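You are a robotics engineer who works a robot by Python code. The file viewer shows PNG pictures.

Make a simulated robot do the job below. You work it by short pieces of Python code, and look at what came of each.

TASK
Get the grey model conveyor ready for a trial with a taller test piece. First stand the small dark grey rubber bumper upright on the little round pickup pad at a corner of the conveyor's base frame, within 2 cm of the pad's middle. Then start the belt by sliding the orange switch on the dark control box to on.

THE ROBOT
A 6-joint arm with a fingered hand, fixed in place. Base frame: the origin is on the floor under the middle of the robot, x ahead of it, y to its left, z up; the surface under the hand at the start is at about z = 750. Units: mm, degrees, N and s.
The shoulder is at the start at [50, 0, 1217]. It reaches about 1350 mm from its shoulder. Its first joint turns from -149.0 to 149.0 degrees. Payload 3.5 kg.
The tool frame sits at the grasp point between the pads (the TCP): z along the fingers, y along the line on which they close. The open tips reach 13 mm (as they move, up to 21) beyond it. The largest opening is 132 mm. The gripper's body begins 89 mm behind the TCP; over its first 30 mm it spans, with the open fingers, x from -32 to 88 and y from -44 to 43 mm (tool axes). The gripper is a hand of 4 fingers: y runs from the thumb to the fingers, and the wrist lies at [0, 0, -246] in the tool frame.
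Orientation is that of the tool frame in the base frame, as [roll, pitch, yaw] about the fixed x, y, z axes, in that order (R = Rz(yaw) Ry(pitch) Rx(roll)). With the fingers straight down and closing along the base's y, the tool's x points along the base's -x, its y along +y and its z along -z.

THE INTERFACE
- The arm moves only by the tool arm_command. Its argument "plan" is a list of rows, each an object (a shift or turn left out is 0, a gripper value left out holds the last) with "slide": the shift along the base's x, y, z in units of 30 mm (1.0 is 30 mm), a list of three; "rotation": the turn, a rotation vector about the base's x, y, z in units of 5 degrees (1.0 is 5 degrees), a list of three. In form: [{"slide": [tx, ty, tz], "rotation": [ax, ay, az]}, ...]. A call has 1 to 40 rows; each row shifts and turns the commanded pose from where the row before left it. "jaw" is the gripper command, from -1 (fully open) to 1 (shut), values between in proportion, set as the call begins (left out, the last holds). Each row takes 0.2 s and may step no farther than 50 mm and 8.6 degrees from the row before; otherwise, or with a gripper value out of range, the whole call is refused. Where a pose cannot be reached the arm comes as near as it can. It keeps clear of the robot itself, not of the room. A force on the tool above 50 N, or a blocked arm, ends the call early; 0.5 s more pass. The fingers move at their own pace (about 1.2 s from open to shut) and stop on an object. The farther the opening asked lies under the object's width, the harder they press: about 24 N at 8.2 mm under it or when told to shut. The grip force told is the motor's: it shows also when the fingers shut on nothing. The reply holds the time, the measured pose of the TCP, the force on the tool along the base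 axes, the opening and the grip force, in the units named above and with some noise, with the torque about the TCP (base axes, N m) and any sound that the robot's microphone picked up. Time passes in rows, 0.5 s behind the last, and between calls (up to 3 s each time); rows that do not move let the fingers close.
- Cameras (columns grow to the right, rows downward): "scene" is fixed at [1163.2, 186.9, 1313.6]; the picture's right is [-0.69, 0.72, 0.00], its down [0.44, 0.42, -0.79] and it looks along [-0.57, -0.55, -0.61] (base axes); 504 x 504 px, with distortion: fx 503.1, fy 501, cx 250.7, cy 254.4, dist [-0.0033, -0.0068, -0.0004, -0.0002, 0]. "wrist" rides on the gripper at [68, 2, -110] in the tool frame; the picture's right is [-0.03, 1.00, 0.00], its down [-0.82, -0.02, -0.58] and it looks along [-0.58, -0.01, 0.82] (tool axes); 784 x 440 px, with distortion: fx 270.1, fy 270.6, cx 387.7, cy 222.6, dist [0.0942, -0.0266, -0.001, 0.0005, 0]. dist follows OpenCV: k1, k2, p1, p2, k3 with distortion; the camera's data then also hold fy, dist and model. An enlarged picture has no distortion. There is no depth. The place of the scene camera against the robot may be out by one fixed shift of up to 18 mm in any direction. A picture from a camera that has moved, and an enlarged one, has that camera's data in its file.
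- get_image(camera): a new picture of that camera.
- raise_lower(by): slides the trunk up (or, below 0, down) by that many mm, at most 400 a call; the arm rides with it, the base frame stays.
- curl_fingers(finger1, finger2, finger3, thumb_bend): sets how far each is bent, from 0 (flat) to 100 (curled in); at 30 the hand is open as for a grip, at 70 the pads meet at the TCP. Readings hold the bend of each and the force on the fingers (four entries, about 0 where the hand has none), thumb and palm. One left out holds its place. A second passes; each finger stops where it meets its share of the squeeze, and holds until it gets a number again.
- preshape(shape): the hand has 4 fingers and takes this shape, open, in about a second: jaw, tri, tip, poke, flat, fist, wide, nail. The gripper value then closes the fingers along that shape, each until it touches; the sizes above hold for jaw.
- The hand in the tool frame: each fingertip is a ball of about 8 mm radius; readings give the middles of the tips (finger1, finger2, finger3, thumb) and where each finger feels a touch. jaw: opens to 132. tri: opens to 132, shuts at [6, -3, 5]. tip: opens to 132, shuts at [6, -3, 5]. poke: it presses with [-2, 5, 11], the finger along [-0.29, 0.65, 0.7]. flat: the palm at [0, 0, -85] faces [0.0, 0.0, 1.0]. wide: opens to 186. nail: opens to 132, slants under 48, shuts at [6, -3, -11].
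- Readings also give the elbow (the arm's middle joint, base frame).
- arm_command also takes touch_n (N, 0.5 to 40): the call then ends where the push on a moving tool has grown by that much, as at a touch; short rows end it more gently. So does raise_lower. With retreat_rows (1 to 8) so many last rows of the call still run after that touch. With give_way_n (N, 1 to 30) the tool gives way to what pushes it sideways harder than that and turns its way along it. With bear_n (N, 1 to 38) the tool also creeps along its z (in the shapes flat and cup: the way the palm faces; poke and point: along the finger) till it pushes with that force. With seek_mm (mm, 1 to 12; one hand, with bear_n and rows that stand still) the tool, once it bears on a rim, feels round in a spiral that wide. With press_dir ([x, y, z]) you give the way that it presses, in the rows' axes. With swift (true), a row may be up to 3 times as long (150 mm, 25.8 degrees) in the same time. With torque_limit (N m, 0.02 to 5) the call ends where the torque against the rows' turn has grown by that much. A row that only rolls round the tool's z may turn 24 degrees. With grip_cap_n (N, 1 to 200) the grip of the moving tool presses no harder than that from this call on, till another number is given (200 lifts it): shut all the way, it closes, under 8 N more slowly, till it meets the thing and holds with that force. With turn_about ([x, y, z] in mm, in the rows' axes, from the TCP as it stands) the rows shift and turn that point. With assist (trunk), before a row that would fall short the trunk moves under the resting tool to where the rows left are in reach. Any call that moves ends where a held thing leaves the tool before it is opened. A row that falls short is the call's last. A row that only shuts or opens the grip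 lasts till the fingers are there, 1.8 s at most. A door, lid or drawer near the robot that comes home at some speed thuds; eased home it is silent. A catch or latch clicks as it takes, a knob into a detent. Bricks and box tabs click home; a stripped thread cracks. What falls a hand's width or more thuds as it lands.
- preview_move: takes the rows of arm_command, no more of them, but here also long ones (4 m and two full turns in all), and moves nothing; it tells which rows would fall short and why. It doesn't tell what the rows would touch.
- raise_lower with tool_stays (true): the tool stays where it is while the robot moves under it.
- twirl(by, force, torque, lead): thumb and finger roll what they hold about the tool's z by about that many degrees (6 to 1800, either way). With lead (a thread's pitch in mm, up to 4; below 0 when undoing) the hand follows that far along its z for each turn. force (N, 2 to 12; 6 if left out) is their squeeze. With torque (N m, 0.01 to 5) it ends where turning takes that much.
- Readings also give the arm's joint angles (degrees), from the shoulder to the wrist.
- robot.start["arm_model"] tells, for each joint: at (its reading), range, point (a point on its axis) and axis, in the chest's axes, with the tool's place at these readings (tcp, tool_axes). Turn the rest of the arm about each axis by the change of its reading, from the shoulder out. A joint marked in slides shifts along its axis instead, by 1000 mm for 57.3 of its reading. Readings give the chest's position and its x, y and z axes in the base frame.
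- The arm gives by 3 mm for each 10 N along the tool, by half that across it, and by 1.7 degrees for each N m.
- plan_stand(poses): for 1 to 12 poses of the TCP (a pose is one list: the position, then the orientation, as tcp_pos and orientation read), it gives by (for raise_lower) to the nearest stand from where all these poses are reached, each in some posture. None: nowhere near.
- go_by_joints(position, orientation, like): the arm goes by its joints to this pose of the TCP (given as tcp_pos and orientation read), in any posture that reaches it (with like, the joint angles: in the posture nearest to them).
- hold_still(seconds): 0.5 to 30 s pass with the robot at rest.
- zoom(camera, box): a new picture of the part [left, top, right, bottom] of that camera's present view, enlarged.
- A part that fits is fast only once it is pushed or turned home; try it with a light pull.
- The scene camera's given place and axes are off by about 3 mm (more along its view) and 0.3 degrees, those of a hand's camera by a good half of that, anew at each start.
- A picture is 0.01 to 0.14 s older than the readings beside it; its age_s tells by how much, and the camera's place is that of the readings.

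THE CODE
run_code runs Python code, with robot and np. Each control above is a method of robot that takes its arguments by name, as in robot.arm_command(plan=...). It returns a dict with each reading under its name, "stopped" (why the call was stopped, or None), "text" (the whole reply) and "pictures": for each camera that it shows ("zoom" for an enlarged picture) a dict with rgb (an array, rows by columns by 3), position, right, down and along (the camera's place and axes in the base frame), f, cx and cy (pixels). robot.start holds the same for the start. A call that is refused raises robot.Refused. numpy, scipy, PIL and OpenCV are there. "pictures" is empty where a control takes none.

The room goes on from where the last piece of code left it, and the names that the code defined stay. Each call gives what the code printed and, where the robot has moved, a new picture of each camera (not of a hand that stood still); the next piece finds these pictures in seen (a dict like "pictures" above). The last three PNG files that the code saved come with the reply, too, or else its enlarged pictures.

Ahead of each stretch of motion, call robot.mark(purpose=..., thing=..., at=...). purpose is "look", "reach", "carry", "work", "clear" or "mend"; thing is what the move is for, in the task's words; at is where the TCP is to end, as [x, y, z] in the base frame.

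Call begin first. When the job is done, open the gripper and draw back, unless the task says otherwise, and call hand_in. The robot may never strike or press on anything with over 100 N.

Request:
begin()

```text
The code runs in /workdir/runs/start0.
time: 0.0
tcp_pos: [763.0, -597.6, 969.8]
orientation: [-179.9, 0.0, -179.9]
contact_force: [0.3, -0.3, 0.8]
wrist_torque: [-0.03, -0.02, -0.01]
finger_gap: 132.0
grip_force: 0.0
shape: jaw
bend: [30.0, 30.0, 30.0, 30.0]
finger forces: [0.0, 0.0, 0.0, 0.0, 0.1, 0.1]
fingertips: [[18.2, 73.6, 5.1], [-17.4, 74.7, 5.0], [-18.5, -74.6, 5.5], [18.5, -73.8, 4.8]]
joint angles: [39.9, 0.0, 11.9, 13.9, 0.0, -90.0, -129.9]
elbow: [685.3, -533.3, 1215.3]
trunk travel left (down, up): [-882.0, 88.0]
chest position: [0.8, 0.6, 1215.8]
chest axes: [[1.0, 0.0, 0.0], [0.0, 1.0, 0.0], [0.0, 0.0, 1.0]]
at 0 s; pictures: scene, wrist
```

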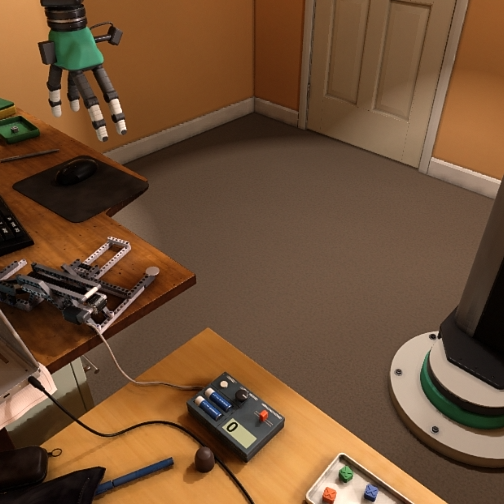

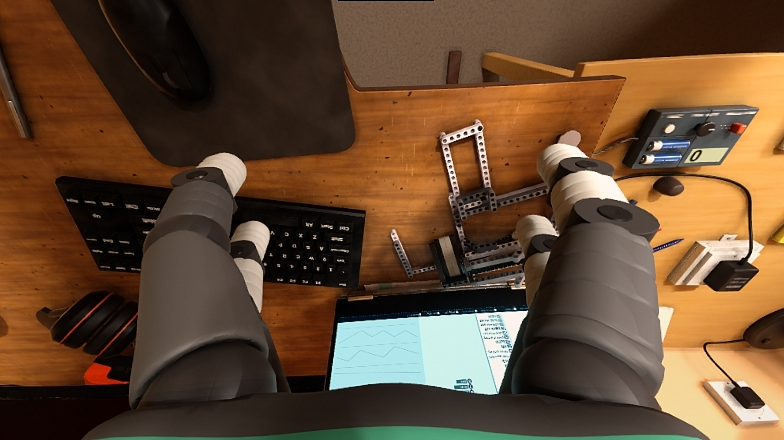

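```python
import numpy as np
from PIL import Image
print(robot.start.keys())
print(robot.start['arm_model'])
for k,v in robot.start['pictures'].items():
    print(k,{a:b for a,b in v.items() if a!='rgb'})
Z={}
Z['box']=robot.zoom(camera='scene',box=[180,360,300,480])['pictures']['zoom']
Z['bump']=robot.zoom(camera='scene',box=[165,420,249,504])['pictures']['zoom']
Z['conv']=robot.zoom(camera='scene',box=[0,190,180,370])['pictures']['zoom']
for k,v in Z.items():
    print(k,v['rgb'].shape,{a:b for a,b in v.items() if a!='rgb'})
```

```text
dict_keys(['stopped', 'text', 'time', 'tcp_pos', 'orientation', 'contact_force', 'wrist_torque', 'finger_gap', 'grip_force', 'shape', 'bend', 'finger forces', 'fingertips', 'joint angles', 'elbow', 'trunk travel left (down, up)', 'chest position', 'chest axes', 'pictures', 'arm_model'])
{'at': [39.94, 0.0, 11.93, 13.87, 0.0, -90.0, -129.94], 'range': [[-147.0, 147.0], [0.0, 0.0], [0.0, 18.0], [0.0, 18.0], [-164.0, 164.0], [-115.0, 115.0], [-172.0, 172.0]], 'point': [[50.0, 0.0, -110.0], [50.0, 0.0, 0.0], [485.7, -364.8, 0.0], [686.6, -533.0, 0.0], [686.6, -533.0, 0.0], [763.2, -597.2, 0.0], [763.2, -597.2, -65.0]], 'axis': [[0.0, 0.0, -1.0], [0.0, 0.0, 0.0], [0.7667, -0.642, 0.0], [0.7667, -0.642, 0.0], [0.7667, -0.642, 0.0], [-0.642, -0.7667, 0.0001], [-0.0001, -0.0001, -1.0]], 'slides': [False, False, True, True, False, False, False], 'tcp': [763.2, -597.2, -246.4], 'tool_axes': [[-1.0, 0.0, 0.0001], [0.0, 1.0, -0.0001], [-0.0001, -0.0001, -1.0]]}
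scene {'position': array([1163.2,  186.9, 1313.6]), 'right': array([-0.6902,  0.7237,  0.    ]), 'down': array([ 0.4429,  0.4224, -0.7909]), 'along': array([-0.5723, -0.5458, -0.612 ]), 'f': 503.1, 'cx': 250.7, 'cy': 254.4, 'fy': 501.0, 'dist': array([-0.0033, -0.0068, -0.0004, -0.0002,  0.    ]), 'model': 'radial', 'age_s': 0.11}
wrist {'position': array([ 695.3, -596.4, 1078.6]), 'right': array([ 0.0263,  0.9997, -0.    ]), 'down': array([ 0.8158, -0.0215,  0.5781]), 'along': array([ 0.5778, -0.0152, -0.8161]), 'f': 270.1, 'cx': 387.7, 'cy': 222.6, 'fy': 270.6, 'dist': array([ 0.0942, -0.0266, -0.001 ,  0.0005,  0.    ]), 'model': 'radial', 'age_s': 0.014}
box (504, 504, 3) {'position': array([1163.2,  186.9, 1313.6]), 'right': array([-0.6902,  0.7237,  0.    ]), 'down': array([ 0.4429,  0.4224, -0.7909]), 'along': array([-0.5723, -0.5458, -0.612 ]), 'f': 2098.7, 'cx': 296.6, 'cy': -442.6, 'age_s': 0.11}
bump (504, 504, 3) {'position': array([1163.2,  186.9, 1313.6]), 'right': array([-0.6902,  0.7237,  0.    ]), 'down': array([ 0.4429,  0.4224, -0.7909]), 'along': array([-0.5723, -0.5458, -0.612 ]), 'f': 2992.7, 'cx': 512.1, 'cy': -990.2, 'age_s': 0.11}
conv (504, 504, 3) {'position': array([1163.2,  186.9, 1313.6]), 'right': array([-0.6902,  0.7237,  0.    ]), 'down': array([ 0.4429,  0.4224, -0.7909]), 'along': array([-0.5723, -0.5458, -0.612 ]), 'f': 1400.8, 'cx': 699.8, 'cy': 180.0, 'age_s': 0.11}
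at 0 s; pictures: 002_zoom.png, 003_zoom.png, 004_zoom.png
```

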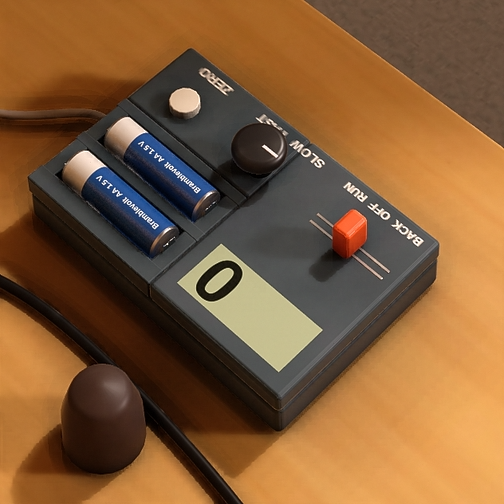

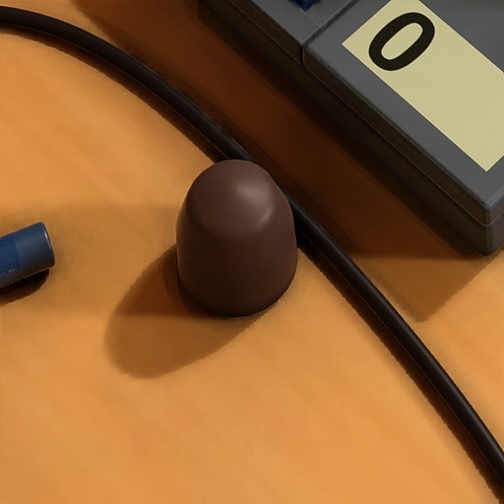

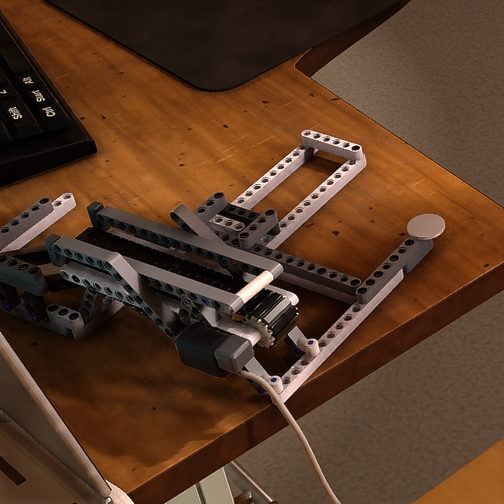

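```python
Z['wpad']=robot.zoom(camera='wrist',box=[520,90,630,200])['pictures']['zoom']
Z['wbox']=robot.zoom(camera='wrist',box=[615,75,775,235])['pictures']['zoom']
Z['pad']=robot.zoom(camera='scene',box=[110,235,194,319])['pictures']['zoom']
for k in ['wpad','wbox','pad']:
    v=Z[k];print(k,v['rgb'].shape,{a:b for a,b in v.items() if a!='rgb'})
```

```text
wpad (443, 784, 3) {'position': array([ 695.3, -596.4, 1078.6]), 'right': array([ 0.0263,  0.9997, -0.    ]), 'down': array([ 0.8158, -0.0215,  0.5781]), 'along': array([ 0.5778, -0.0152, -0.8161]), 'f': 1128.2, 'cx': -353.3, 'cy': 531.8, 'age_s': 0.014}
wbox (443, 784, 3) {'position': array([ 695.3, -596.4, 1078.6]), 'right': array([ 0.0263,  0.9997, -0.    ]), 'down': array([ 0.8158, -0.0215,  0.5781]), 'along': array([ 0.5778, -0.0152, -0.8161]), 'f': 797.6, 'cx': -319.0, 'cy': 408.0, 'age_s': 0.014}
pad (504, 504, 3) {'position': array([1163.2,  186.9, 1313.6]), 'right': array([-0.6902,  0.7237,  0.    ]), 'down': array([ 0.4429,  0.4224, -0.7909]), 'along': array([-0.5723, -0.5458, -0.612 ]), 'f': 3004.2, 'cx': 841.3, 'cy': 116.2, 'age_s': 0.11}
at 0 s; pictures: 005_zoom.png, 006_zoom.png, 007_zoom.png
```

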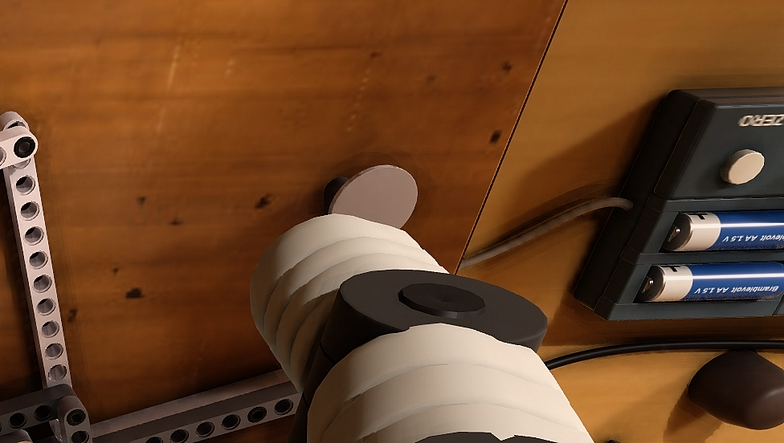

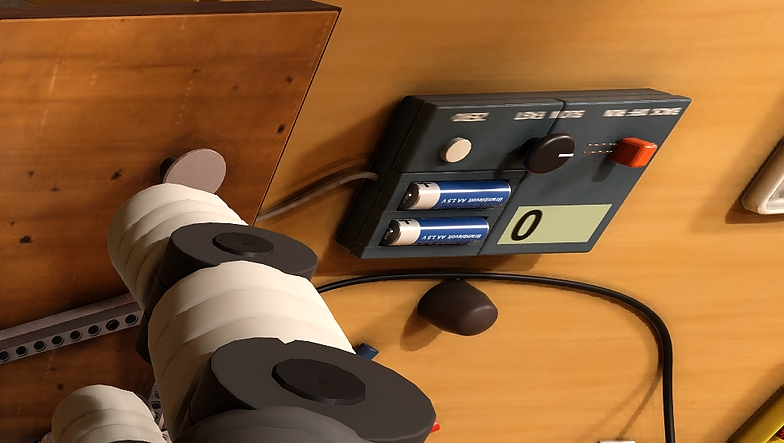

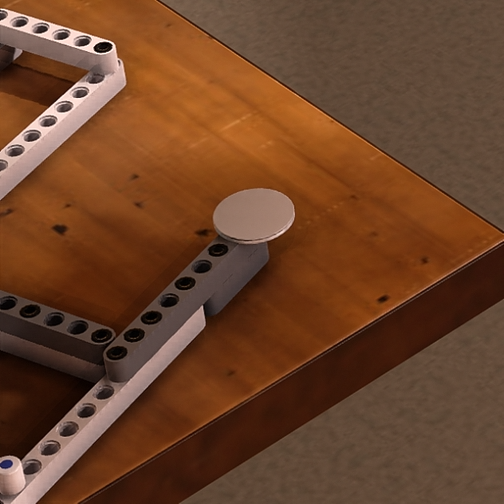

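```python
import cv2
def ray(p,u,v):
    f=p['f'];fy=p.get('fy',f)
    if 'dist' in p and p['dist'] is not None:
        K=np.array([[f,0,p['cx']],[0,fy,p['cy']],[0,0,1.]])
        xy=cv2.undistortPointsIter(np.array([[[u,v]]],float),K,np.array(p['dist']),None,None,(3,100,1e-9))[0,0]
    else: xy=[(u-p['cx'])/f,(v-p['cy'])/fy]
    d=xy[0]*np.array(p['right'])+xy[1]*np.array(p['down'])+np.array(p['along'])
    return np.array(p['position'],float),d/np.linalg.norm(d)
def tri(*rs):
    A=np.zeros((3,3));b=np.zeros(3)
    for o,d in rs:
        M=np.eye(3)-np.outer(d,d);A+=M;b+=M@o
    X=np.linalg.solve(A,b)
    return X.round(1),[((np.eye(3)-np.outer(d,d))@(o-X)).round(1) for o,d in rs]
def onz(p,u,v,z):
    o,d=ray(p,u,v);return (o+d*(z-o[2])/d[2]).round(1)
def proj(p,X):
    X=np.array(X,float)-p['position']
    c=np.array([X@p['right'],X@p['down'],X@p['along']])
    f=p['f'];fy=p.get('fy',f)
    K=np.array([[f,0,p['cx']],[0,fy,p['cy']],[0,0,1.]])
    d=np.array(p['dist']) if 'dist' in p else np.zeros(5)
    return cv2.projectPoints(c.reshape(1,3),np.zeros(3),np.zeros(3),K,d)[0][0,0].round(1)
S0=robot.start['pictures']['scene'];W0=robot.start['pictures']['wrist']
print('pad',tri(ray(Z['pad'],254,214),ray(Z['wpad'],374,199)))
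print('zero btn',tri(ray(Z['box'],184.5,100),ray(Z['wbox'],457.5,150)))
print('switch top',tri(ray(Z['box'],351,222),ray(Z['wbox'],645,153)))
print('disp corner1',tri(ray(Z['box'],221,244),ray(Z['wbox'],517,206)))
print('disp corner2',tri(ray(Z['box'],323,329),ray(Z['wbox'],611,205)))
print('disp corner3',tri(ray(Z['box'],281,372),ray(Z['wbox'],588,243)))
print('disp corner4',tri(ray(Z['box'],179,282),ray(Z['wbox'],497,244)))
print('box corner far',tri(ray(Z['box'],438,253),ray(Z['wbox'],691,99)))
print('bump top',tri(ray(Z['bump'],233,190),ray(Z['wbox'],485,316)))
print('desk corner',tri(ray(S0,195.5,276),ray(Z['wbox'],340,11)))
print('knot',tri(ray(Z['pad'],383,299),ray(Z['wpad'],495,137)))
print('knot2',tri(ray(Z['pad'],60,230),ray(Z['wpad'],134,294)))
print('knot3',tri(ray(Z['pad'],163,177),ray(Z['wpad'],264,202)))
print('lego hole',tri(ray(Z['pad'],103,47),ray(Z['wpad'],25,146)))
```

```text
pad (array([ 803.9, -393.1,  766.4]), [array([-3.5,  2.1,  0.1]), array([ 3.5, -2.1, -0.1])])
zero btn (array([ 832.2, -193.6,  663. ]), [array([-4. ,  2.2,  0.8]), array([ 4. , -2.2, -0.8])])
switch top (array([ 833.3, -106.8,  672.9]), [array([-3.8,  2. ,  1.1]), array([ 3.8, -2. , -1.1])])
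disp corner1 (array([ 865.2, -140.9,  659.2]), [array([-4.2,  2.3,  0.8]), array([ 4.2, -2.3, -0.8])])
disp corner2 (array([865.4, -91. , 660.4]), [array([-4.3,  2.3,  1. ]), array([ 4.3, -2.3, -1. ])])
disp corner3 (array([887.2, -90.2, 660.9]), [array([-4.4,  2.4,  0.9]), array([ 4.4, -2.4, -0.9])])
disp corner4 (array([ 886.8, -140.4,  660.2]), [array([-4.3,  2.5,  0.6]), array([ 4.3, -2.5, -0.6])])
box corner far (array([812.2, -82.6, 656.6]), [array([-3.2,  1.6,  1.1]), array([ 3.2, -1.6, -1.1])])
bump top (array([ 931.9, -128.2,  664.8]), [array([-2.7,  1.5,  0.2]), array([ 2.7, -1.5, -0.2])])
desk corner (array([ 749.4, -346.7,  747.1]), [array([-4.2,  2.3,  1. ]), array([ 4.2, -2.3, -1. ])])
knot (array([ 792. , -353.5,  749.9]), [array([-4.2,  2.4,  0.5]), array([ 4.2, -2.4, -0.5])])
knot2 (array([ 837. , -446.6,  750.3]), [array([-4.1,  2.7, -0.6]), array([ 4.1, -2.7,  0.6])])
knot3 (array([ 807.6, -425.1,  765.2]), [array([-0.2,  0.1, -0. ]), array([ 0.2, -0.1,  0. ])])
lego hole (array([ 786. , -492.9,  765.7]), [array([-4.1,  2.6, -0.4]), array([ 4.1, -2.6,  0.4])])
at 0 s; pictures: none, as the robot has not moved
```

```python
from scipy.spatial.transform import Rotation as Rot
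def Rm(o): return Rot.from_euler('xyz',o,degrees=True).as_matrix()
def tips(r): return np.array(r['tcp_pos'])+np.array(r['fingertips'])@Rm(r['orientation']).T
Z['hand']=robot.zoom(camera='scene',box=[40,60,140,160])['pictures']['zoom']
T=tips(robot.start);print(T)
im=Z['hand']['rgb'].copy()
for t in T:
    u=proj(Z['hand'],t);print(u);cv2.circle(im,(int(u[0]),int(u[1])),3,(0,255,0),-1)
Image.fromarray(im).resize((1008,1008),Image.LANCZOS).save('hand.png')
p=robot.preview_move(plan=[{'slide':[169/30,469/30,0]},{'slide':[0,0,-200/30]},{'slide':[0,0,-120/30]}])
print(p['text'])
print(robot.plan_stand(poses=[[932,-128,650,180,0,180]])['text'])
print(robot.plan_stand(poses=[[932,-128,650,180,0,180],[804,-393,790,180,0,180]])['text'])
```

```text
[[ 744.67158728 -524.04089034  964.5715516 ]
 [ 780.2696129  -522.87858546  964.66963159]
 [ 781.63018987 -672.17708347  964.43020987]
 [ 744.62884784 -671.44044133  965.12881254]]
[381.5 350.6]
[291.2 384.1]
[ 55.1 263.3]
[148.5 233.6]
would fall short: row 2, 3 (row 2: the arm can't take that pose from this posture; short by 200.0 mm and 0.0 degrees; no clear posture reaches the last pose from here; with assist the robot looks for a place from which the rows are in reach)
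fingertips at the last pose, as now bent (base frame): [[914.0, -54.0, 646.0], [950.0, -54.0, 646.0], [950.0, -202.0, 646.0], [914.0, -202.0, 646.0]]
by: None
by: None
at 0 s; pictures: scene, wrist, hand.png
```

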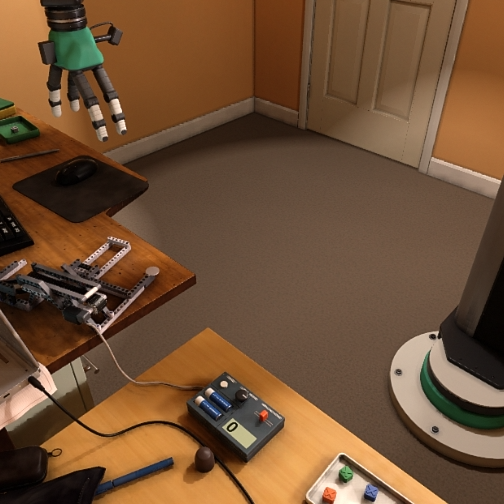

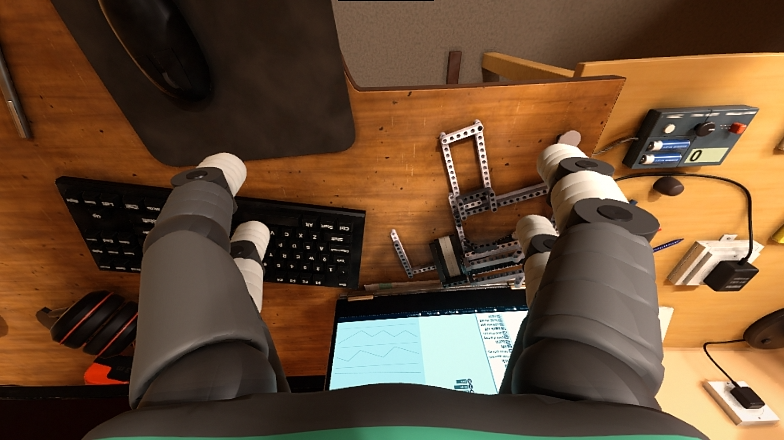

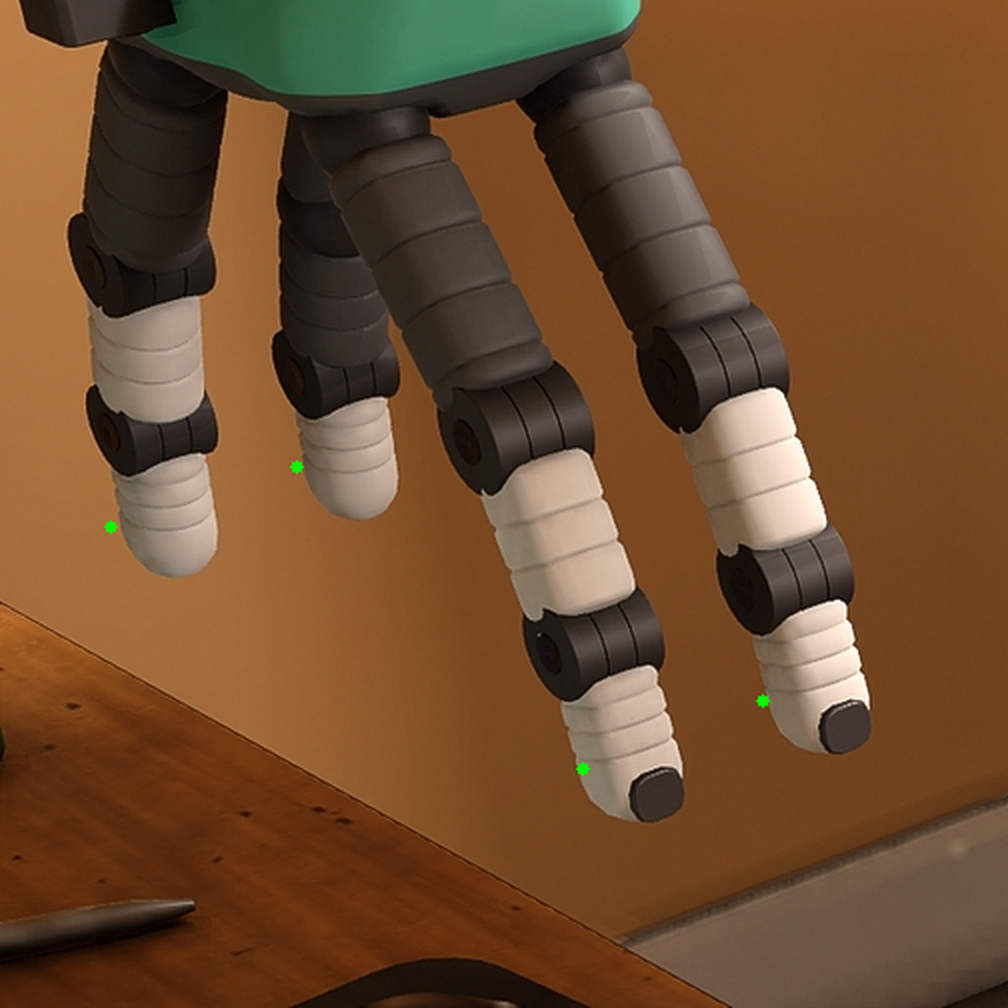

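```python
for dz in [-2,-10,-30,-50,-80,-120,30,60]:
    p=robot.preview_move(plan=[{'slide':[0,0,dz/30]}])
    print(dz,p['text'][:330].replace('\n',' | '))
print(p.keys())
for z in [970,950,900,870,790,770,670,650]:
    print(z,robot.plan_stand(poses=[[932,-128,z,180,0,180]])['text'])
```

```text
-2 every row is in reach | fingertips at the last pose, as now bent (base frame): [[745.0, -523.0, 964.0], [781.0, -523.0, 964.0], [781.0, -671.0, 964.0], [745.0, -671.0, 964.0]]
-10 would fall short: row 1 (row 1: the arm can't take that pose from this posture; short by 10.0 mm and 0.0 degrees; no clear posture reaches the last pose from here; with assist the robot looks for a place from which the rows are in reach) | fingertips at the last pose, as now bent (base frame): [[745.0, -523.0, 956.0], [781.0, -523
-30 would fall short: row 1 (row 1: the arm can't take that pose from this posture; short by 30.0 mm and 0.0 degrees; no clear posture reaches the last pose from here; with assist the robot looks for a place from which the rows are in reach) | fingertips at the last pose, as now bent (base frame): [[745.0, -523.0, 936.0], [781.0, -523
-50 would fall short: row 1 (row 1: the arm can't take that pose from this posture; short by 49.0 mm and 0.0 degrees; the last pose is in reach with the trunk moved by -50.0 mm; with assist the robot looks for a place from which the rows are in reach) | fingertips at the last pose, as now bent (base frame): [[745.0, -523.0, 916.0], [7
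-80 would fall short: row 1 (row 1: the arm can't take that pose from this posture; short by 79.0 mm and 0.0 degrees; no clear posture reaches the last pose from here; with assist the robot looks for a place from which the rows are in reach) | fingertips at the last pose, as now bent (base frame): [[745.0, -523.0, 886.0], [781.0, -523
-120 would fall short: row 1 (row 1: the arm can't take that pose from this posture; short by 119.0 mm and 0.0 degrees; no clear posture reaches the last pose from here; with assist the robot looks for a place from which the rows are in reach) | fingertips at the last pose, as now bent (base frame): [[745.0, -523.0, 846.0], [781.0, -52
30 would fall short: row 1 (row 1: the arm can't take that pose from this posture; short by 30.0 mm and 0.0 degrees; no clear posture reaches the last pose from here; with assist the robot looks for a place from which the rows are in reach) | fingertips at the last pose, as now bent (base frame): [[745.0, -523.0, 996.0], [781.0, -523
60 would fall short: row 1 (row 1: the arm can't take that pose from this posture; short by 60.0 mm and 0.0 degrees; no clear posture reaches the last pose from here; with assist the robot looks for a place from which the rows are in reach) | fingertips at the last pose, as now bent (base frame): [[745.0, -523.0, 1026.0], [781.0, -52
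dict_keys(['stopped', 'text', 'would fall short', 'fingertips at the last pose, as now bent (base frame)', 'pictures'])
970 by: 0.0
950 by: None
900 by: None
870 by: -100.0
790 by: None
770 by: -200.0
670 by: -300.0
650 by: None
at 0 s; pictures: scene, wrist
```

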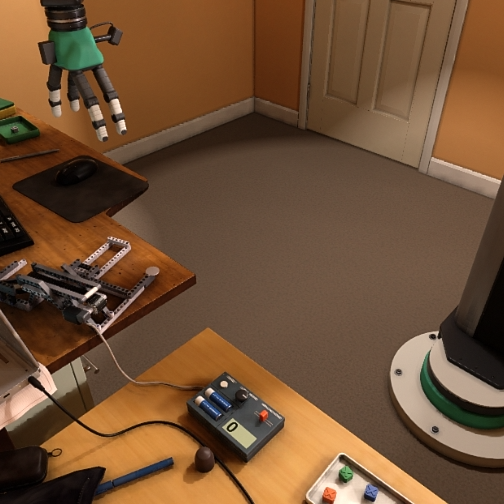

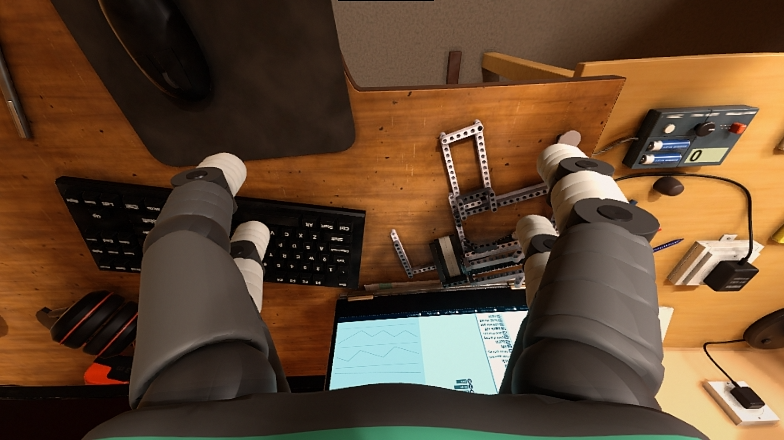

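```python
from scipy.optimize import least_squares
pairs=[(('pad',254,214),('wpad',374,199)),(('box',184.5,100),('wbox',457.5,150)),(('box',221,244),('wbox',517,206)),(('box',323,329),('wbox',611,205)),(('box',281,372),('wbox',588,243)),(('box',179,282),('wbox',497,244)),(('pad',383,299),('wpad',495,137)),(('pad',60,230),('wpad',134,294)),(('pad',103,47),('wpad',25,146))]
Tn=np.array([763,-597.6,969.8])+np.array([[18,74,5],[-18,74,5],[-18,-74,5],[18,-74,5]])@Rm([180,0,180]).T
obs=np.array([[818,704],[632,772],[169,528],[351,473]])/2
def cor(p,x):
    q=dict(p);R=Rot.from_rotvec(np.radians(x[3:6])).as_matrix()
    q['position']=p['position']+x[:3]
    for k in ['right','down','along']:q[k]=R@p[k]
    return q
def res(x):
    r=[]
    for a,b in pairs:
        o1,d1=ray(cor(Z[a[0]],x),*a[1:]);o2,d2=ray(Z[b[0]],*b[1:])
        n=np.cross(d1,d2);n/=np.linalg.norm(n);r.append((o1-o2)@n/1.5)
    for t,u in zip(Tn,obs):
        o,d=ray(cor(Z['hand'],x),*u);r+=list(((np.eye(3)-np.outer(d,d))@(t-o))/1.0)
    r+=list(x[:3]/10)+list(x[3:]/0.25)
    return np.array(r)
sol=least_squares(res,np.zeros(6));XS=sol.x;print(XS.round(2),res(XS).round(1))
C=lambda p:cor(p,XS)
for a,b in pairs: print(a,tri(ray(C(Z[a[0]]),*a[1:]),ray(Z[b[0]],*b[1:]))[0])
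print('switch',tri(ray(C(Z['box']),351,222),ray(Z['wbox'],645,153)))
print('bump top',tri(ray(C(Z['bump']),233,190),ray(Z['wbox'],485,316)))
print('box bottom corner',tri(ray(C(Z['box']),281,432),ray(Z['wbox'],570,256)))
print('pen end',tri(ray(C(Z['bump']),48,245),ray(Z['wbox'],374,352)))
for zt in [630,635]:
    print(zt,'bumper base front',onz(C(Z['bump']),240,317,zt),'left',onz(C(Z['bump']),177,270,zt),'right',onz(C(Z['bump']),298,262,zt))
    print(' cable',[onz(C(Z['bump']),u,v,zt+2) for u,v in [(0,18),(120,62),(230,150),(320,245),(420,365),(500,490)]])
    print(' pen',onz(C(Z['bump']),48,245,zt+4),onz(C(S0),100,488,zt+4))
    print(' box bottom corner',onz(C(Z['box']),281,432,zt))
print('laptop',onz(W0,345,298,750),onz(W0,525,285,750))
```

```text
[ 7.2  -4.73  0.94 -0.09 -0.11 -0.03] [ 0.9  0.2  0.  -0.3 -0.4 -0.2 -0.2 -0.1 -0.1 -0.2  0.1  0.  -0.4  0.1
  0.2  0.   0.  -0.2  0.5 -0.2 -0.   0.7 -0.5  0.1 -0.4 -0.4 -0.1]
('pad', 254, 214) [ 807.5 -396.3  767.4]
('box', 184.5, 100) [ 835.8 -197.4  663.8]
('box', 221, 244) [ 868.8 -144.8  659.8]
('box', 323, 329) [869.  -94.9 660.8]
('box', 281, 372) [890.8 -94.  661.3]
('box', 179, 282) [ 890.4 -144.1  660.8]
('pad', 383, 299) [ 795.6 -357.   751. ]
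('pad', 60, 230) [ 840.9 -449.3  751. ]
('pad', 103, 47) [ 789.9 -495.6  766.7]
switch (array([ 836.7, -110.8,  673.4]), [array([ 0.3, -0.1, -0.1]), array([-0.3,  0.1,  0.1])])
bump top (array([ 935.6, -131.7,  665.4]), [array([ 1.6, -0.9, -0.1]), array([-1.6,  0.9,  0.1])])
box bottom corner (array([903. , -84.4, 649.7]), [array([-1.6,  0.9,  0.3]), array([ 1.6, -0.9, -0.3])])
pen end (array([ 970.1, -163.9,  645.2]), [array([-0.1,  0.1, -0. ]), array([ 0.1, -0.1,  0. ])])
630 bumper base front [ 945.5 -124.2  630. ] left [ 948. -144.  630.] right [ 926.4 -124.3  630. ]
 cable [array([ 934.4, -228.6,  632. ]), array([ 921.3, -196.2,  632. ]), array([ 918.5, -157.4,  632. ]), array([ 920.4, -122.7,  632. ]), array([925. , -83.8, 632. ]), array([933.1, -49.9, 632. ])]
 pen [ 966.6 -169.6  634. ] [1061.7 -211.2  634. ]
 box bottom corner [893.4 -91.5 630. ]
635 bumper base front [ 947.1 -121.9  635. ] left [ 949.6 -141.7  635. ] right [ 928.2 -122.1  635. ]
 cable [array([ 936.1, -225.6,  637. ]), array([ 923.1, -193.4,  637. ]), array([ 920.3, -154.9,  637. ]), array([ 922.3, -120.5,  637. ]), array([926.7, -81.9, 637. ]), array([934.9, -48.2, 637. ])]
 pen [ 968.1 -167.1  639. ] [1062.5 -208.3  639. ]
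 box bottom corner [895.4 -89.5 635. ]
laptop [1095.4 -685.5  750. ] [1066.3 -368.7  750. ]
at 0 s; pictures: none, as the robot has not moved
```

```python
def rows(d,rot=(0,0,0),vmax=42,rmax=7.5,nmin=1):
    d=np.array(d,float);rot=np.array(rot,float);L=np.linalg.norm(d);A=np.linalg.norm(rot)
    n=max(nmin,1)
    while True:
        w=np.array([min(i+1,n-i,3) for i in range(n)],float);w/=w.sum()
        if w.max()*L<=vmax and w.max()*A<=rmax:break
        n+=1
    return [{'slide':list(map(float,d*k/30)),'rotation':list(map(float,rot*k/5))} for k in w]
def show(r):
    global last
    last=r
    print(r['text'])
robot.mark(purpose='reach',thing='small dark grey rubber bumper',at=[946,-128,652])
r=robot.preshape(shape='tri');show(r)
d=np.array([946,-128,0])-np.array(r['tcp_pos']);d[2]=0
pl=rows(d)
print(robot.preview_move(plan=pl)['text'])
r=robot.arm_command(plan=pl,jaw=0.0);show(r)
```

```text
time: 0.9
tcp_pos: [763.0, -597.7, 969.8]
orientation: [-179.9, 0.0, -179.9]
contact_force: [0.6, 0.1, 0.0]
wrist_torque: [0.02, 0.02, 0.01]
finger_gap: 132.0
grip_force: 0.1
shape: tri
bend: [30.0, 30.0, 30.0, 30.0]
finger forces: [0.0, 0.0, 0.0, 0.1, 0.1, 0.0]
fingertips: [[18.2, 73.6, 5.1], [-17.4, 74.7, 5.0], [-18.5, -74.6, 5.5], [18.5, -73.8, 4.8]]
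joint angles: [39.9, 0.0, 11.9, 13.9, 0.0, -90.0, -129.9]
elbow: [685.3, -533.3, 1215.3]
trunk travel left (down, up): [-882.0, 88.0]
chest position: [0.8, 0.6, 1215.8]
chest axes: [[1.0, 0.0, 0.0], [0.0, 1.0, 0.0], [0.0, 0.0, 1.0]]
every row is in reach
fingertips at the last pose, as now bent (base frame): [[929.0, -54.0, 966.0], [965.0, -54.0, 966.0], [965.0, -202.0, 966.0], [929.0, -202.0, 966.0]]
time: 4.3
tcp_pos: [945.1, -128.2, 970.1]
orientation: [-179.8, 0.0, -179.9]
contact_force: [0.0, 0.0, 0.5]
wrist_torque: [0.0, -0.01, 0.02]
finger_gap: 65.3
grip_force: 0.1
shape: tri
bend: [50.0, 50.0, 50.0, 50.0]
finger forces: [0.0, 0.0, 0.0, 0.1, 0.0, 0.0]
fingertips: [[18.2, 41.4, 5.1], [-17.9, 40.8, 5.2], [-18.6, -40.8, 4.5], [18.0, -40.8, 4.7]]
joint angles: [8.1, 0.0, 11.3, 13.0, -0.1, -90.0, -98.1]
elbow: [847.9, -114.3, 1216.8]
joints allow a turn about the tool's z of: [270.0, -70.0]
trunk travel left (down, up): [-882.0, 88.0]
chest position: [0.8, 0.5, 1215.8]
chest axes: [[1.0, 0.0001, 0.0], [-0.0001, 1.0, 0.0001], [0.0, -0.0001, 1.0]]
at 4 s; pictures: scene, wrist
```

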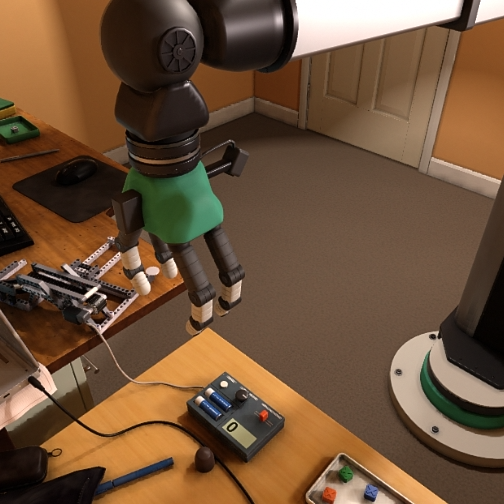

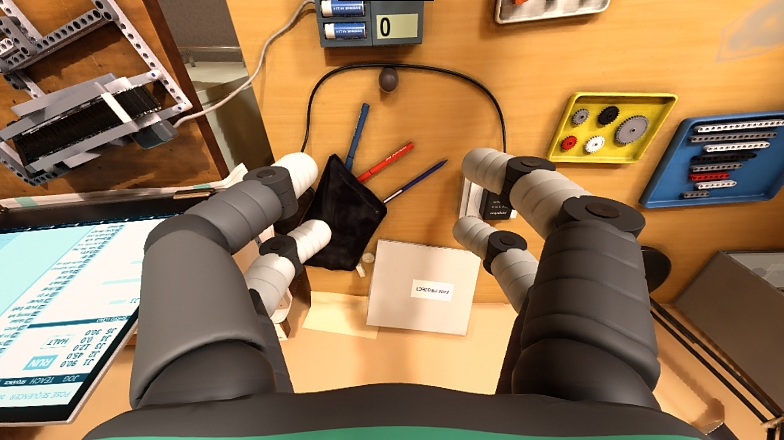

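```python
W1=seen['wrist'];S1=seen['scene']
Z['wb1']=robot.zoom(camera='wrist',box=[325,42,455,115])['pictures']['zoom']
Z['wbox1']=robot.zoom(camera='wrist',box=[305,0,435,73])['pictures']['zoom']
Z['bump1']=robot.zoom(camera='scene',box=[184,438,226,480])['pictures']['zoom']
for k in ['wb1','wbox1','bump1']:
    v=Z[k];print(k,v['rgb'].shape,{a:b for a,b in v.items() if a!='rgb'})
```

```text
wb1 (443, 784, 3) {'position': array([ 877.2, -127.8, 1079. ]), 'right': array([ 0.0253,  0.9997, -0.0012]), 'down': array([ 0.8172, -0.0201,  0.5759]), 'along': array([ 0.5757, -0.0156, -0.8175]), 'f': 1659.7, 'cx': 378.5, 'cy': 1079.2, 'age_s': 0.045}
wbox1 (443, 784, 3) {'position': array([ 877.2, -127.8, 1079. ]), 'right': array([ 0.0253,  0.9997, -0.0012]), 'down': array([ 0.8172, -0.0201,  0.5759]), 'along': array([ 0.5757, -0.0156, -0.8175]), 'f': 1679.9, 'cx': 498.3, 'cy': 1313.7, 'age_s': 0.045}
bump1 (504, 504, 3) {'position': array([1163.2,  186.9, 1313.6]), 'right': array([-0.6902,  0.7237,  0.    ]), 'down': array([ 0.4429,  0.4224, -0.7909]), 'along': array([-0.5723, -0.5458, -0.612 ]), 'f': 5985.4, 'cx': 796.1, 'cy': -2195.4, 'age_s': 0.075}
at 4 s; pictures: 034_zoom.png, 035_zoom.png, 036_zoom.png
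```

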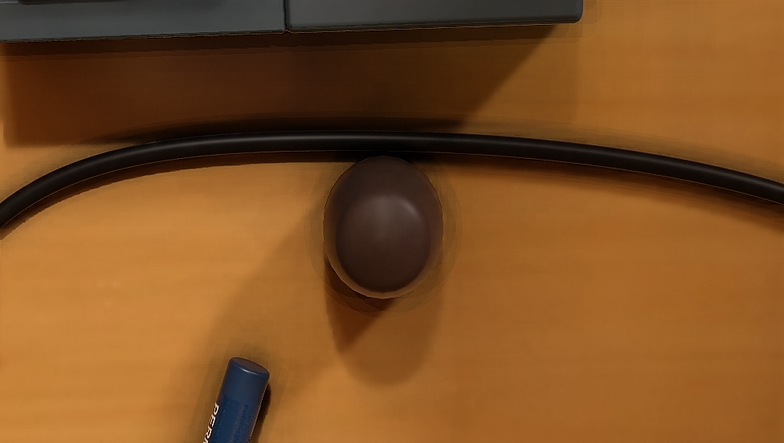

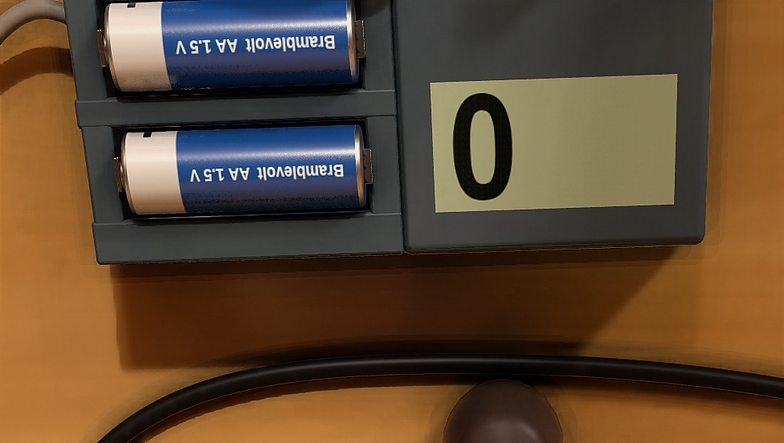

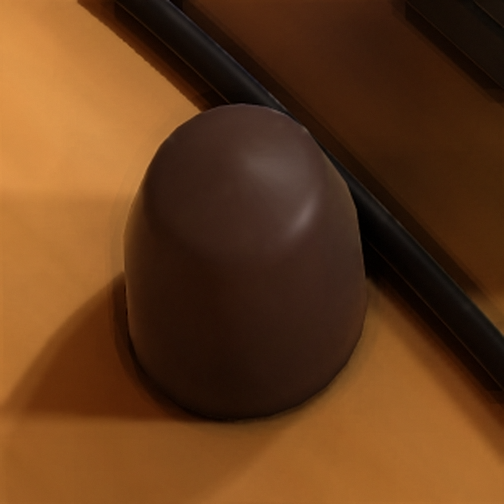

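```python
for n,a,b,c in [('c1',(221,244),(517,206),(430.5,83)),('c2',(323,329),(611,205),(678,74)),('c3',(281,372),(588,243),(674,205)),('c4',(179,282),(497,244),(436,212))]:
    print(n,tri(ray(C(Z['box']),*a),ray(Z['wbox'],*b),ray(Z['wbox1'],*c)))
print('pen end',tri(ray(C(Z['bump']),48,245),ray(Z['wb1'],249,364)))
# silhouette fit
from scipy.spatial import ConvexHull
def projN(p,X):
    X=X-p['position'];zc=X@p['along']
    return np.c_[p['f']*(X@p['right'])/zc+p['cx'],p.get('fy',p['f'])*(X@p['down'])/zc+p['cy']]
def model(q):
    x,y,z0,r0,h1,r1,h2,r2,h=q
    a=np.linspace(0,2*np.pi,72,endpoint=False)
    prof=[(r0,0),(r1,h1),(r2,h2),(r2*0.65,h2+(h-h2)*0.7),(0.5,h)]
    return np.vstack([np.c_[x+r*np.cos(a),y+r*np.sin(a),np.full(72,z0+k)] for r,k in prof])
def sd(p,X,pts):
    h=ConvexHull(projN(p,X));return (np.array(pts,float)@h.equations[:,:2].T+h.equations[:,2]).max(1)
sil=[(C(Z['bump1']),[(240,103),(200,113),(165,143),(143,180),(127,225),(125,270),(128,330),(145,372),(185,407),(240,420),(300,405),(345,365),(366,310),(364,260),(356,205),(335,165),(305,127),(275,109)],8.5),
(Z['wb1'],[(383,156),(350,168),(330,195),(324,225),(330,262),(350,288),(383,298),(415,288),(437,258),(443,225),(436,192),(415,166)],4),
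(Z['wbox'],[(417,306),(428,290),(445,281),(462,279),(480,290),(492,303),(498,315),(490,329),(472,336),(448,332),(428,320)],1.5)]
def rs(q):
    return np.concatenate([sd(p,model(q),pts)/s for p,pts,s in sil]+[[(q[4]-15)/3]])
so=least_squares(rs,[940,-131,638,14,15,13.5,26,10,30],diff_step=None);QB=so.x;print(QB.round(1),rs(QB).round(1))
```

```text
c1 (array([ 869.1, -143.4,  659.6]), [array([-0.1, -1.1,  0.6]), array([ 0.1, -0.5, -0.5]), array([ 0. ,  1.7, -0.1])])
c2 (array([869.1, -93.7, 660.8]), [array([-0.1, -1. ,  0.5]), array([ 0.3, -0.6, -0.6]), array([-0.2,  1.6,  0.1])])
c3 (array([890.9, -93.2, 661.3]), [array([-0.2, -0.6,  0.3]), array([ 0.3, -0.5, -0.4]), array([-0.1,  1.1,  0.1])])
c4 (array([ 890.7, -143. ,  660.7]), [array([-0.3, -0.9,  0.5]), array([ 0.2, -0.5, -0.5]), array([ 0.1,  1.4, -0. ])])
pen end (array([ 968.7, -163.5,  643.6]), [array([ 0.9, -1. ,  0.3]), array([-0.9,  1. , -0.3])])
[ 938.7 -130.3  636.8   14.1   14.3   13.8   25.4   11.8   31. ] [ 0.8  0.9  0.5  0.5  1.2  0.9  1.2  0.4 -0.5 -1.1 -1.4 -1.4 -0.9 -0.5
 -0.1 -0.4 -0.2  0.4  0.5 -0.6 -1.4 -1.6 -1.5 -0.9 -0.2  0.8  1.2  1.8
  1.7  1.4  0.8  0.7  0.3  0.7  0.2 -1.5 -0.8  0.1 -0.4 -0.  -0.8 -0.2]
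at 4 s; pictures: none, as the robot has not moved
```

```python
robot.mark(purpose='reach',thing='small dark grey rubber bumper',at=[939,-130,658])
r=robot.raise_lower(by=-255);show(r)
```

```text
time: 7.5
tcp_pos: [946.1, -128.4, 715.6]
orientation: [-179.9, 0.0, -179.9]
contact_force: [-0.1, -0.4, -0.1]
wrist_torque: [-0.02, 0.0, -0.01]
finger_gap: 65.3
grip_force: 0.0
shape: tri
bend: [50.0, 50.0, 50.0, 50.0]
finger forces: [0.1, 0.0, 0.0, 0.1, 0.1, 0.0]
fingertips: [[18.2, 41.4, 5.1], [-17.9, 40.8, 5.2], [-18.6, -40.8, 4.5], [18.0, -40.8, 4.7]]
joint angles: [8.1, 0.0, 11.3, 13.0, 0.0, -90.0, -98.1]
elbow: [847.4, -113.2, 961.0]
trunk travel left (down, up): [-627.0, 343.0]
chest position: [-0.3, -0.1, 961.3]
chest axes: [[1.0, 0.0, 0.0], [0.0, 1.0, 0.0], [0.0, 0.0, 1.0]]
at 8 s; pictures: scene, wrist
```

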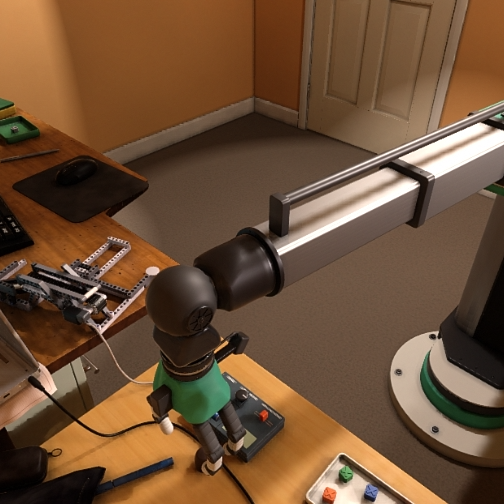

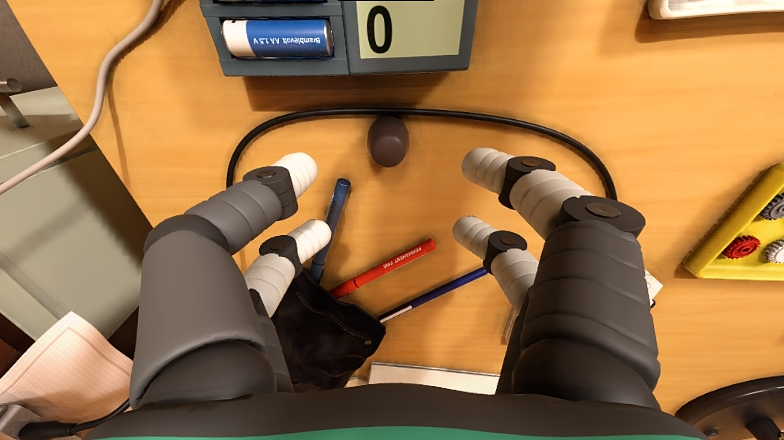

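```python
W2=seen['wrist']
Z['wb2']=robot.zoom(camera='wrist',box=[318,100,458,180])['pictures']['zoom']
Z['wbox2']=robot.zoom(camera='wrist',box=[330,0,480,85])['pictures']['zoom']
Z['wf2']=robot.zoom(camera='wrist',box=[250,120,530,278])['pictures']['zoom']
for k in ['wb2','wbox2','wf2']:
    v=Z[k];print(k,v['rgb'].shape,{a:b for a,b in v.items() if a!='rgb'})
im=Z['wb2']['rgb'].copy()
P=projN(Z['wb2'],model(QB));h=ConvexHull(P)
cv2.polylines(im,[P[h.vertices].round().astype(np.int32)],True,(0,255,0),1)
Image.fromarray(im).save('a.png')
Image.fromarray(Z['wbox2']['rgb']).save('b.png')
im=Z['wf2']['rgb'].copy()
for t in tips(last):
    u=proj(Z['wf2'],t);print(u);cv2.circle(im,(int(u[0]),int(u[1])),2,(0,255,0),-1)
    cv2.circle(im,(int(u[0]),int(u[1])),int(8*Z['wf2']['f']/((t-Z['wf2']['position'])@Z['wf2']['along'])),(0,255,0),1)
Image.fromarray(im).save('c.png')
```

```text
wb2 (443, 784, 3) {'position': array([ 877.6, -125.4,  823.5]), 'right': array([2.640e-02, 9.997e-01, 1.000e-04]), 'down': array([ 0.8157, -0.0217,  0.5782]), 'along': array([ 0.578 , -0.0152, -0.816 ]), 'f': 1526.1, 'cx': 390.4, 'cy': 679.8, 'age_s': 0.033}
wbox2 (443, 784, 3) {'position': array([ 877.6, -125.4,  823.5]), 'right': array([2.640e-02, 9.997e-01, 1.000e-04]), 'down': array([ 0.8157, -0.0217,  0.5782]), 'along': array([ 0.578 , -0.0152, -0.816 ]), 'f': 1453.1, 'cx': 302.6, 'cy': 1136.4, 'age_s': 0.033}
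wf2 (443, 784, 3) {'position': array([ 877.6, -125.4,  823.5]), 'right': array([2.640e-02, 9.997e-01, 1.000e-04]), 'down': array([ 0.8157, -0.0217,  0.5782]), 'along': array([ 0.578 , -0.0152, -0.816 ]), 'f': 767.1, 'cx': 386.0, 'cy': 286.8, 'age_s': 0.033}
[638.  126.4]
[603.  309.3]
[163.1 325. ]
[118.1 142.7]
at 8 s; pictures: a.png, b.png, c.png
```

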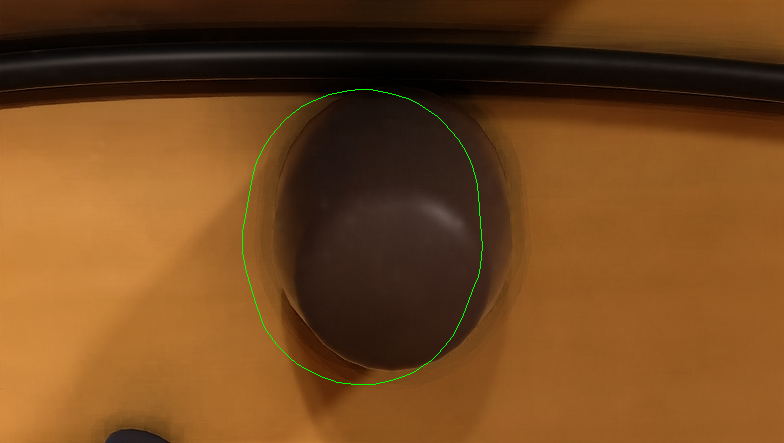

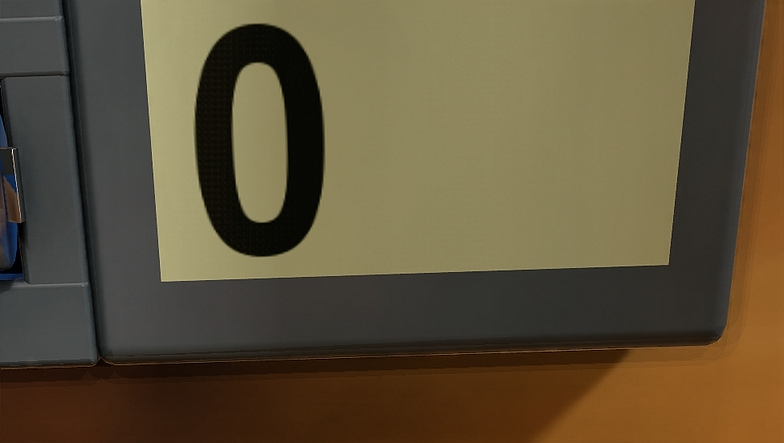

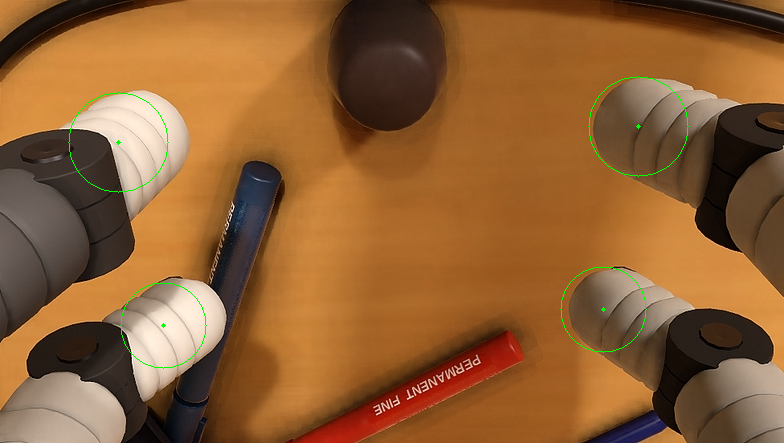

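```python
def sh(p,d):
    q=dict(p);q['position']=np.array(p['position'])+np.array(d);return q
print(tri(ray(Z['wbox2'],161,282),ray(Z['wbox1'],436,212),ray(C(Z['box']),179,282)))
print(tri(ray(Z['wbox2'],669,265),ray(Z['wbox1'],674,205),ray(C(Z['box']),281,372)))
sil2=sil+[(sh(Z['wb2'],[0,-2.3,0]),[(390,88),(330,108),(290,160),(274,230),(283,288),(320,340),(360,365),(395,370),(440,358),(480,322),(505,280),(512,230),(502,165),(470,115)],4)]
def rs(q):
    return np.concatenate([sd(p,model(q),pts)/s for p,pts,s in sil2]+[[(q[4]-15)/3]])
so=least_squares(rs,QB);QB2=so.x;print(QB2.round(1),rs(QB2).round(1))
print('cable',onz(sh(Z['wb2'],[0,-2.3,0]),390,62,641), onz(sh(Z['wb2'],[0,-2.3,0]),150,66,641))
print(tri(ray(sh(Z['wf2'],[0,-2.3,0]),262,170),ray(Z['wb1'],249,364),ray(C(Z['bump']),48,245)))
```

```text
(array([ 891.2, -140.9,  664.8]), [array([-0.4,  1.7, -0.2]), array([-0.5, -0.6,  0. ]), array([ 0.9, -1.1,  0.2])])
(array([891.1, -92.1, 664.5]), [array([-0.4,  0.8,  0.1]), array([-0.4, -0.3, -0. ]), array([ 0.8, -0.5, -0.1])])
[ 938.5 -129.5  636.3   13.9   15.6   13.8   27.6   10.1   31.5] [ 1.9  2.2  2.2  2.4  1.9  1.5  1.9  1.  -0.4 -1.5 -2.1 -2.2 -1.4 -1.1
 -0.7  0.1  0.7  1.3  0.4 -0.2 -0.6 -0.7 -0.7 -0.3 -0.2  0.3  0.4  0.9
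  1.   0.9  1.5  1.   0.2  0.4 -0.4 -1.4 -1.6 -0.   0.   0.6  0.  -0.1
 -0.8 -1.5 -1.2 -1.3 -0.8 -1.1 -0.9 -0.2  0.3  0.5  1.   1.4  1.2  0.2]
cable [ 920.7 -128.9  641. ] [ 920.4 -156.2  641. ]
(array([ 968.4, -163.4,  642.4]), [array([-0.5,  0.8, -0.4]), array([-0.4,  0.8, -0.1]), array([ 0.9, -1.6,  0.6])])
at 8 s; pictures: none, as the robot has not moved
```

```python
robot.mark(purpose='reach',thing='small dark grey rubber bumper',at=[938.3,-129.4,660])
d=np.array([938.3-945.8,-129.4+128.3,0])
r=robot.arm_command(plan=rows(d,nmin=2),jaw=0.45);show(r)
r=robot.raise_lower(by=-55,touch_n=4);show(r)
```

```text
time: 8.4
tcp_pos: [938.6, -129.5, 716.2]
orientation: [-179.9, 0.0, -179.9]
contact_force: [-0.4, 0.2, -1.0]
wrist_torque: [-0.04, 0.02, 0.02]
finger_gap: 37.5
grip_force: 0.0
shape: tri
bend: [62.0, 62.0, 62.0, 58.0]
finger forces: [0.0, 0.1, 0.1, 0.0, 0.1, 0.0]
fingertips: [[17.9, 23.4, 3.2], [-17.6, 22.8, 3.8], [-19.0, -23.5, 4.4], [17.9, -24.0, 4.0]]
joint angles: [8.3, 0.0, 11.1, 12.8, 0.0, -90.0, -98.3]
elbow: [840.3, -113.2, 964.0]
joints allow a turn about the tool's z of: [270.0, -70.0]
trunk travel left (down, up): [-627.0, 343.0]
chest position: [-0.3, -0.1, 961.7]
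chest axes: [[1.0, 0.0, 0.0], [0.0, 1.0, 0.0], [0.0, 0.0, 1.0]]
time: 12.2
tcp_pos: [937.7, -128.3, 660.1]
orientation: [-179.9, 0.0, -179.9]
contact_force: [0.1, 0.8, -0.5]
wrist_torque: [0.0, -0.02, -0.02]
finger_gap: 34.9
grip_force: 0.0
shape: tri
bend: [59.0, 59.0, 59.0, 59.0]
finger forces: [0.1, 0.0, 0.0, 0.0, 0.0, 0.0]
fingertips: [[18.0, 25.9, 5.2], [-17.2, 25.7, 4.6], [-18.5, -26.1, 5.1], [18.1, -26.1, 4.2]]
joint angles: [8.3, 0.0, 11.1, 12.8, 0.0, -90.0, -98.3]
elbow: [839.1, -115.2, 908.2]
trunk travel left (down, up): [-572.0, 398.0]
chest position: [0.9, 0.0, 906.5]
chest axes: [[1.0, 0.0, 0.0], [0.0, 1.0, 0.0], [0.0, 0.0, 1.0]]
at 12 s; pictures: scene, wrist
```

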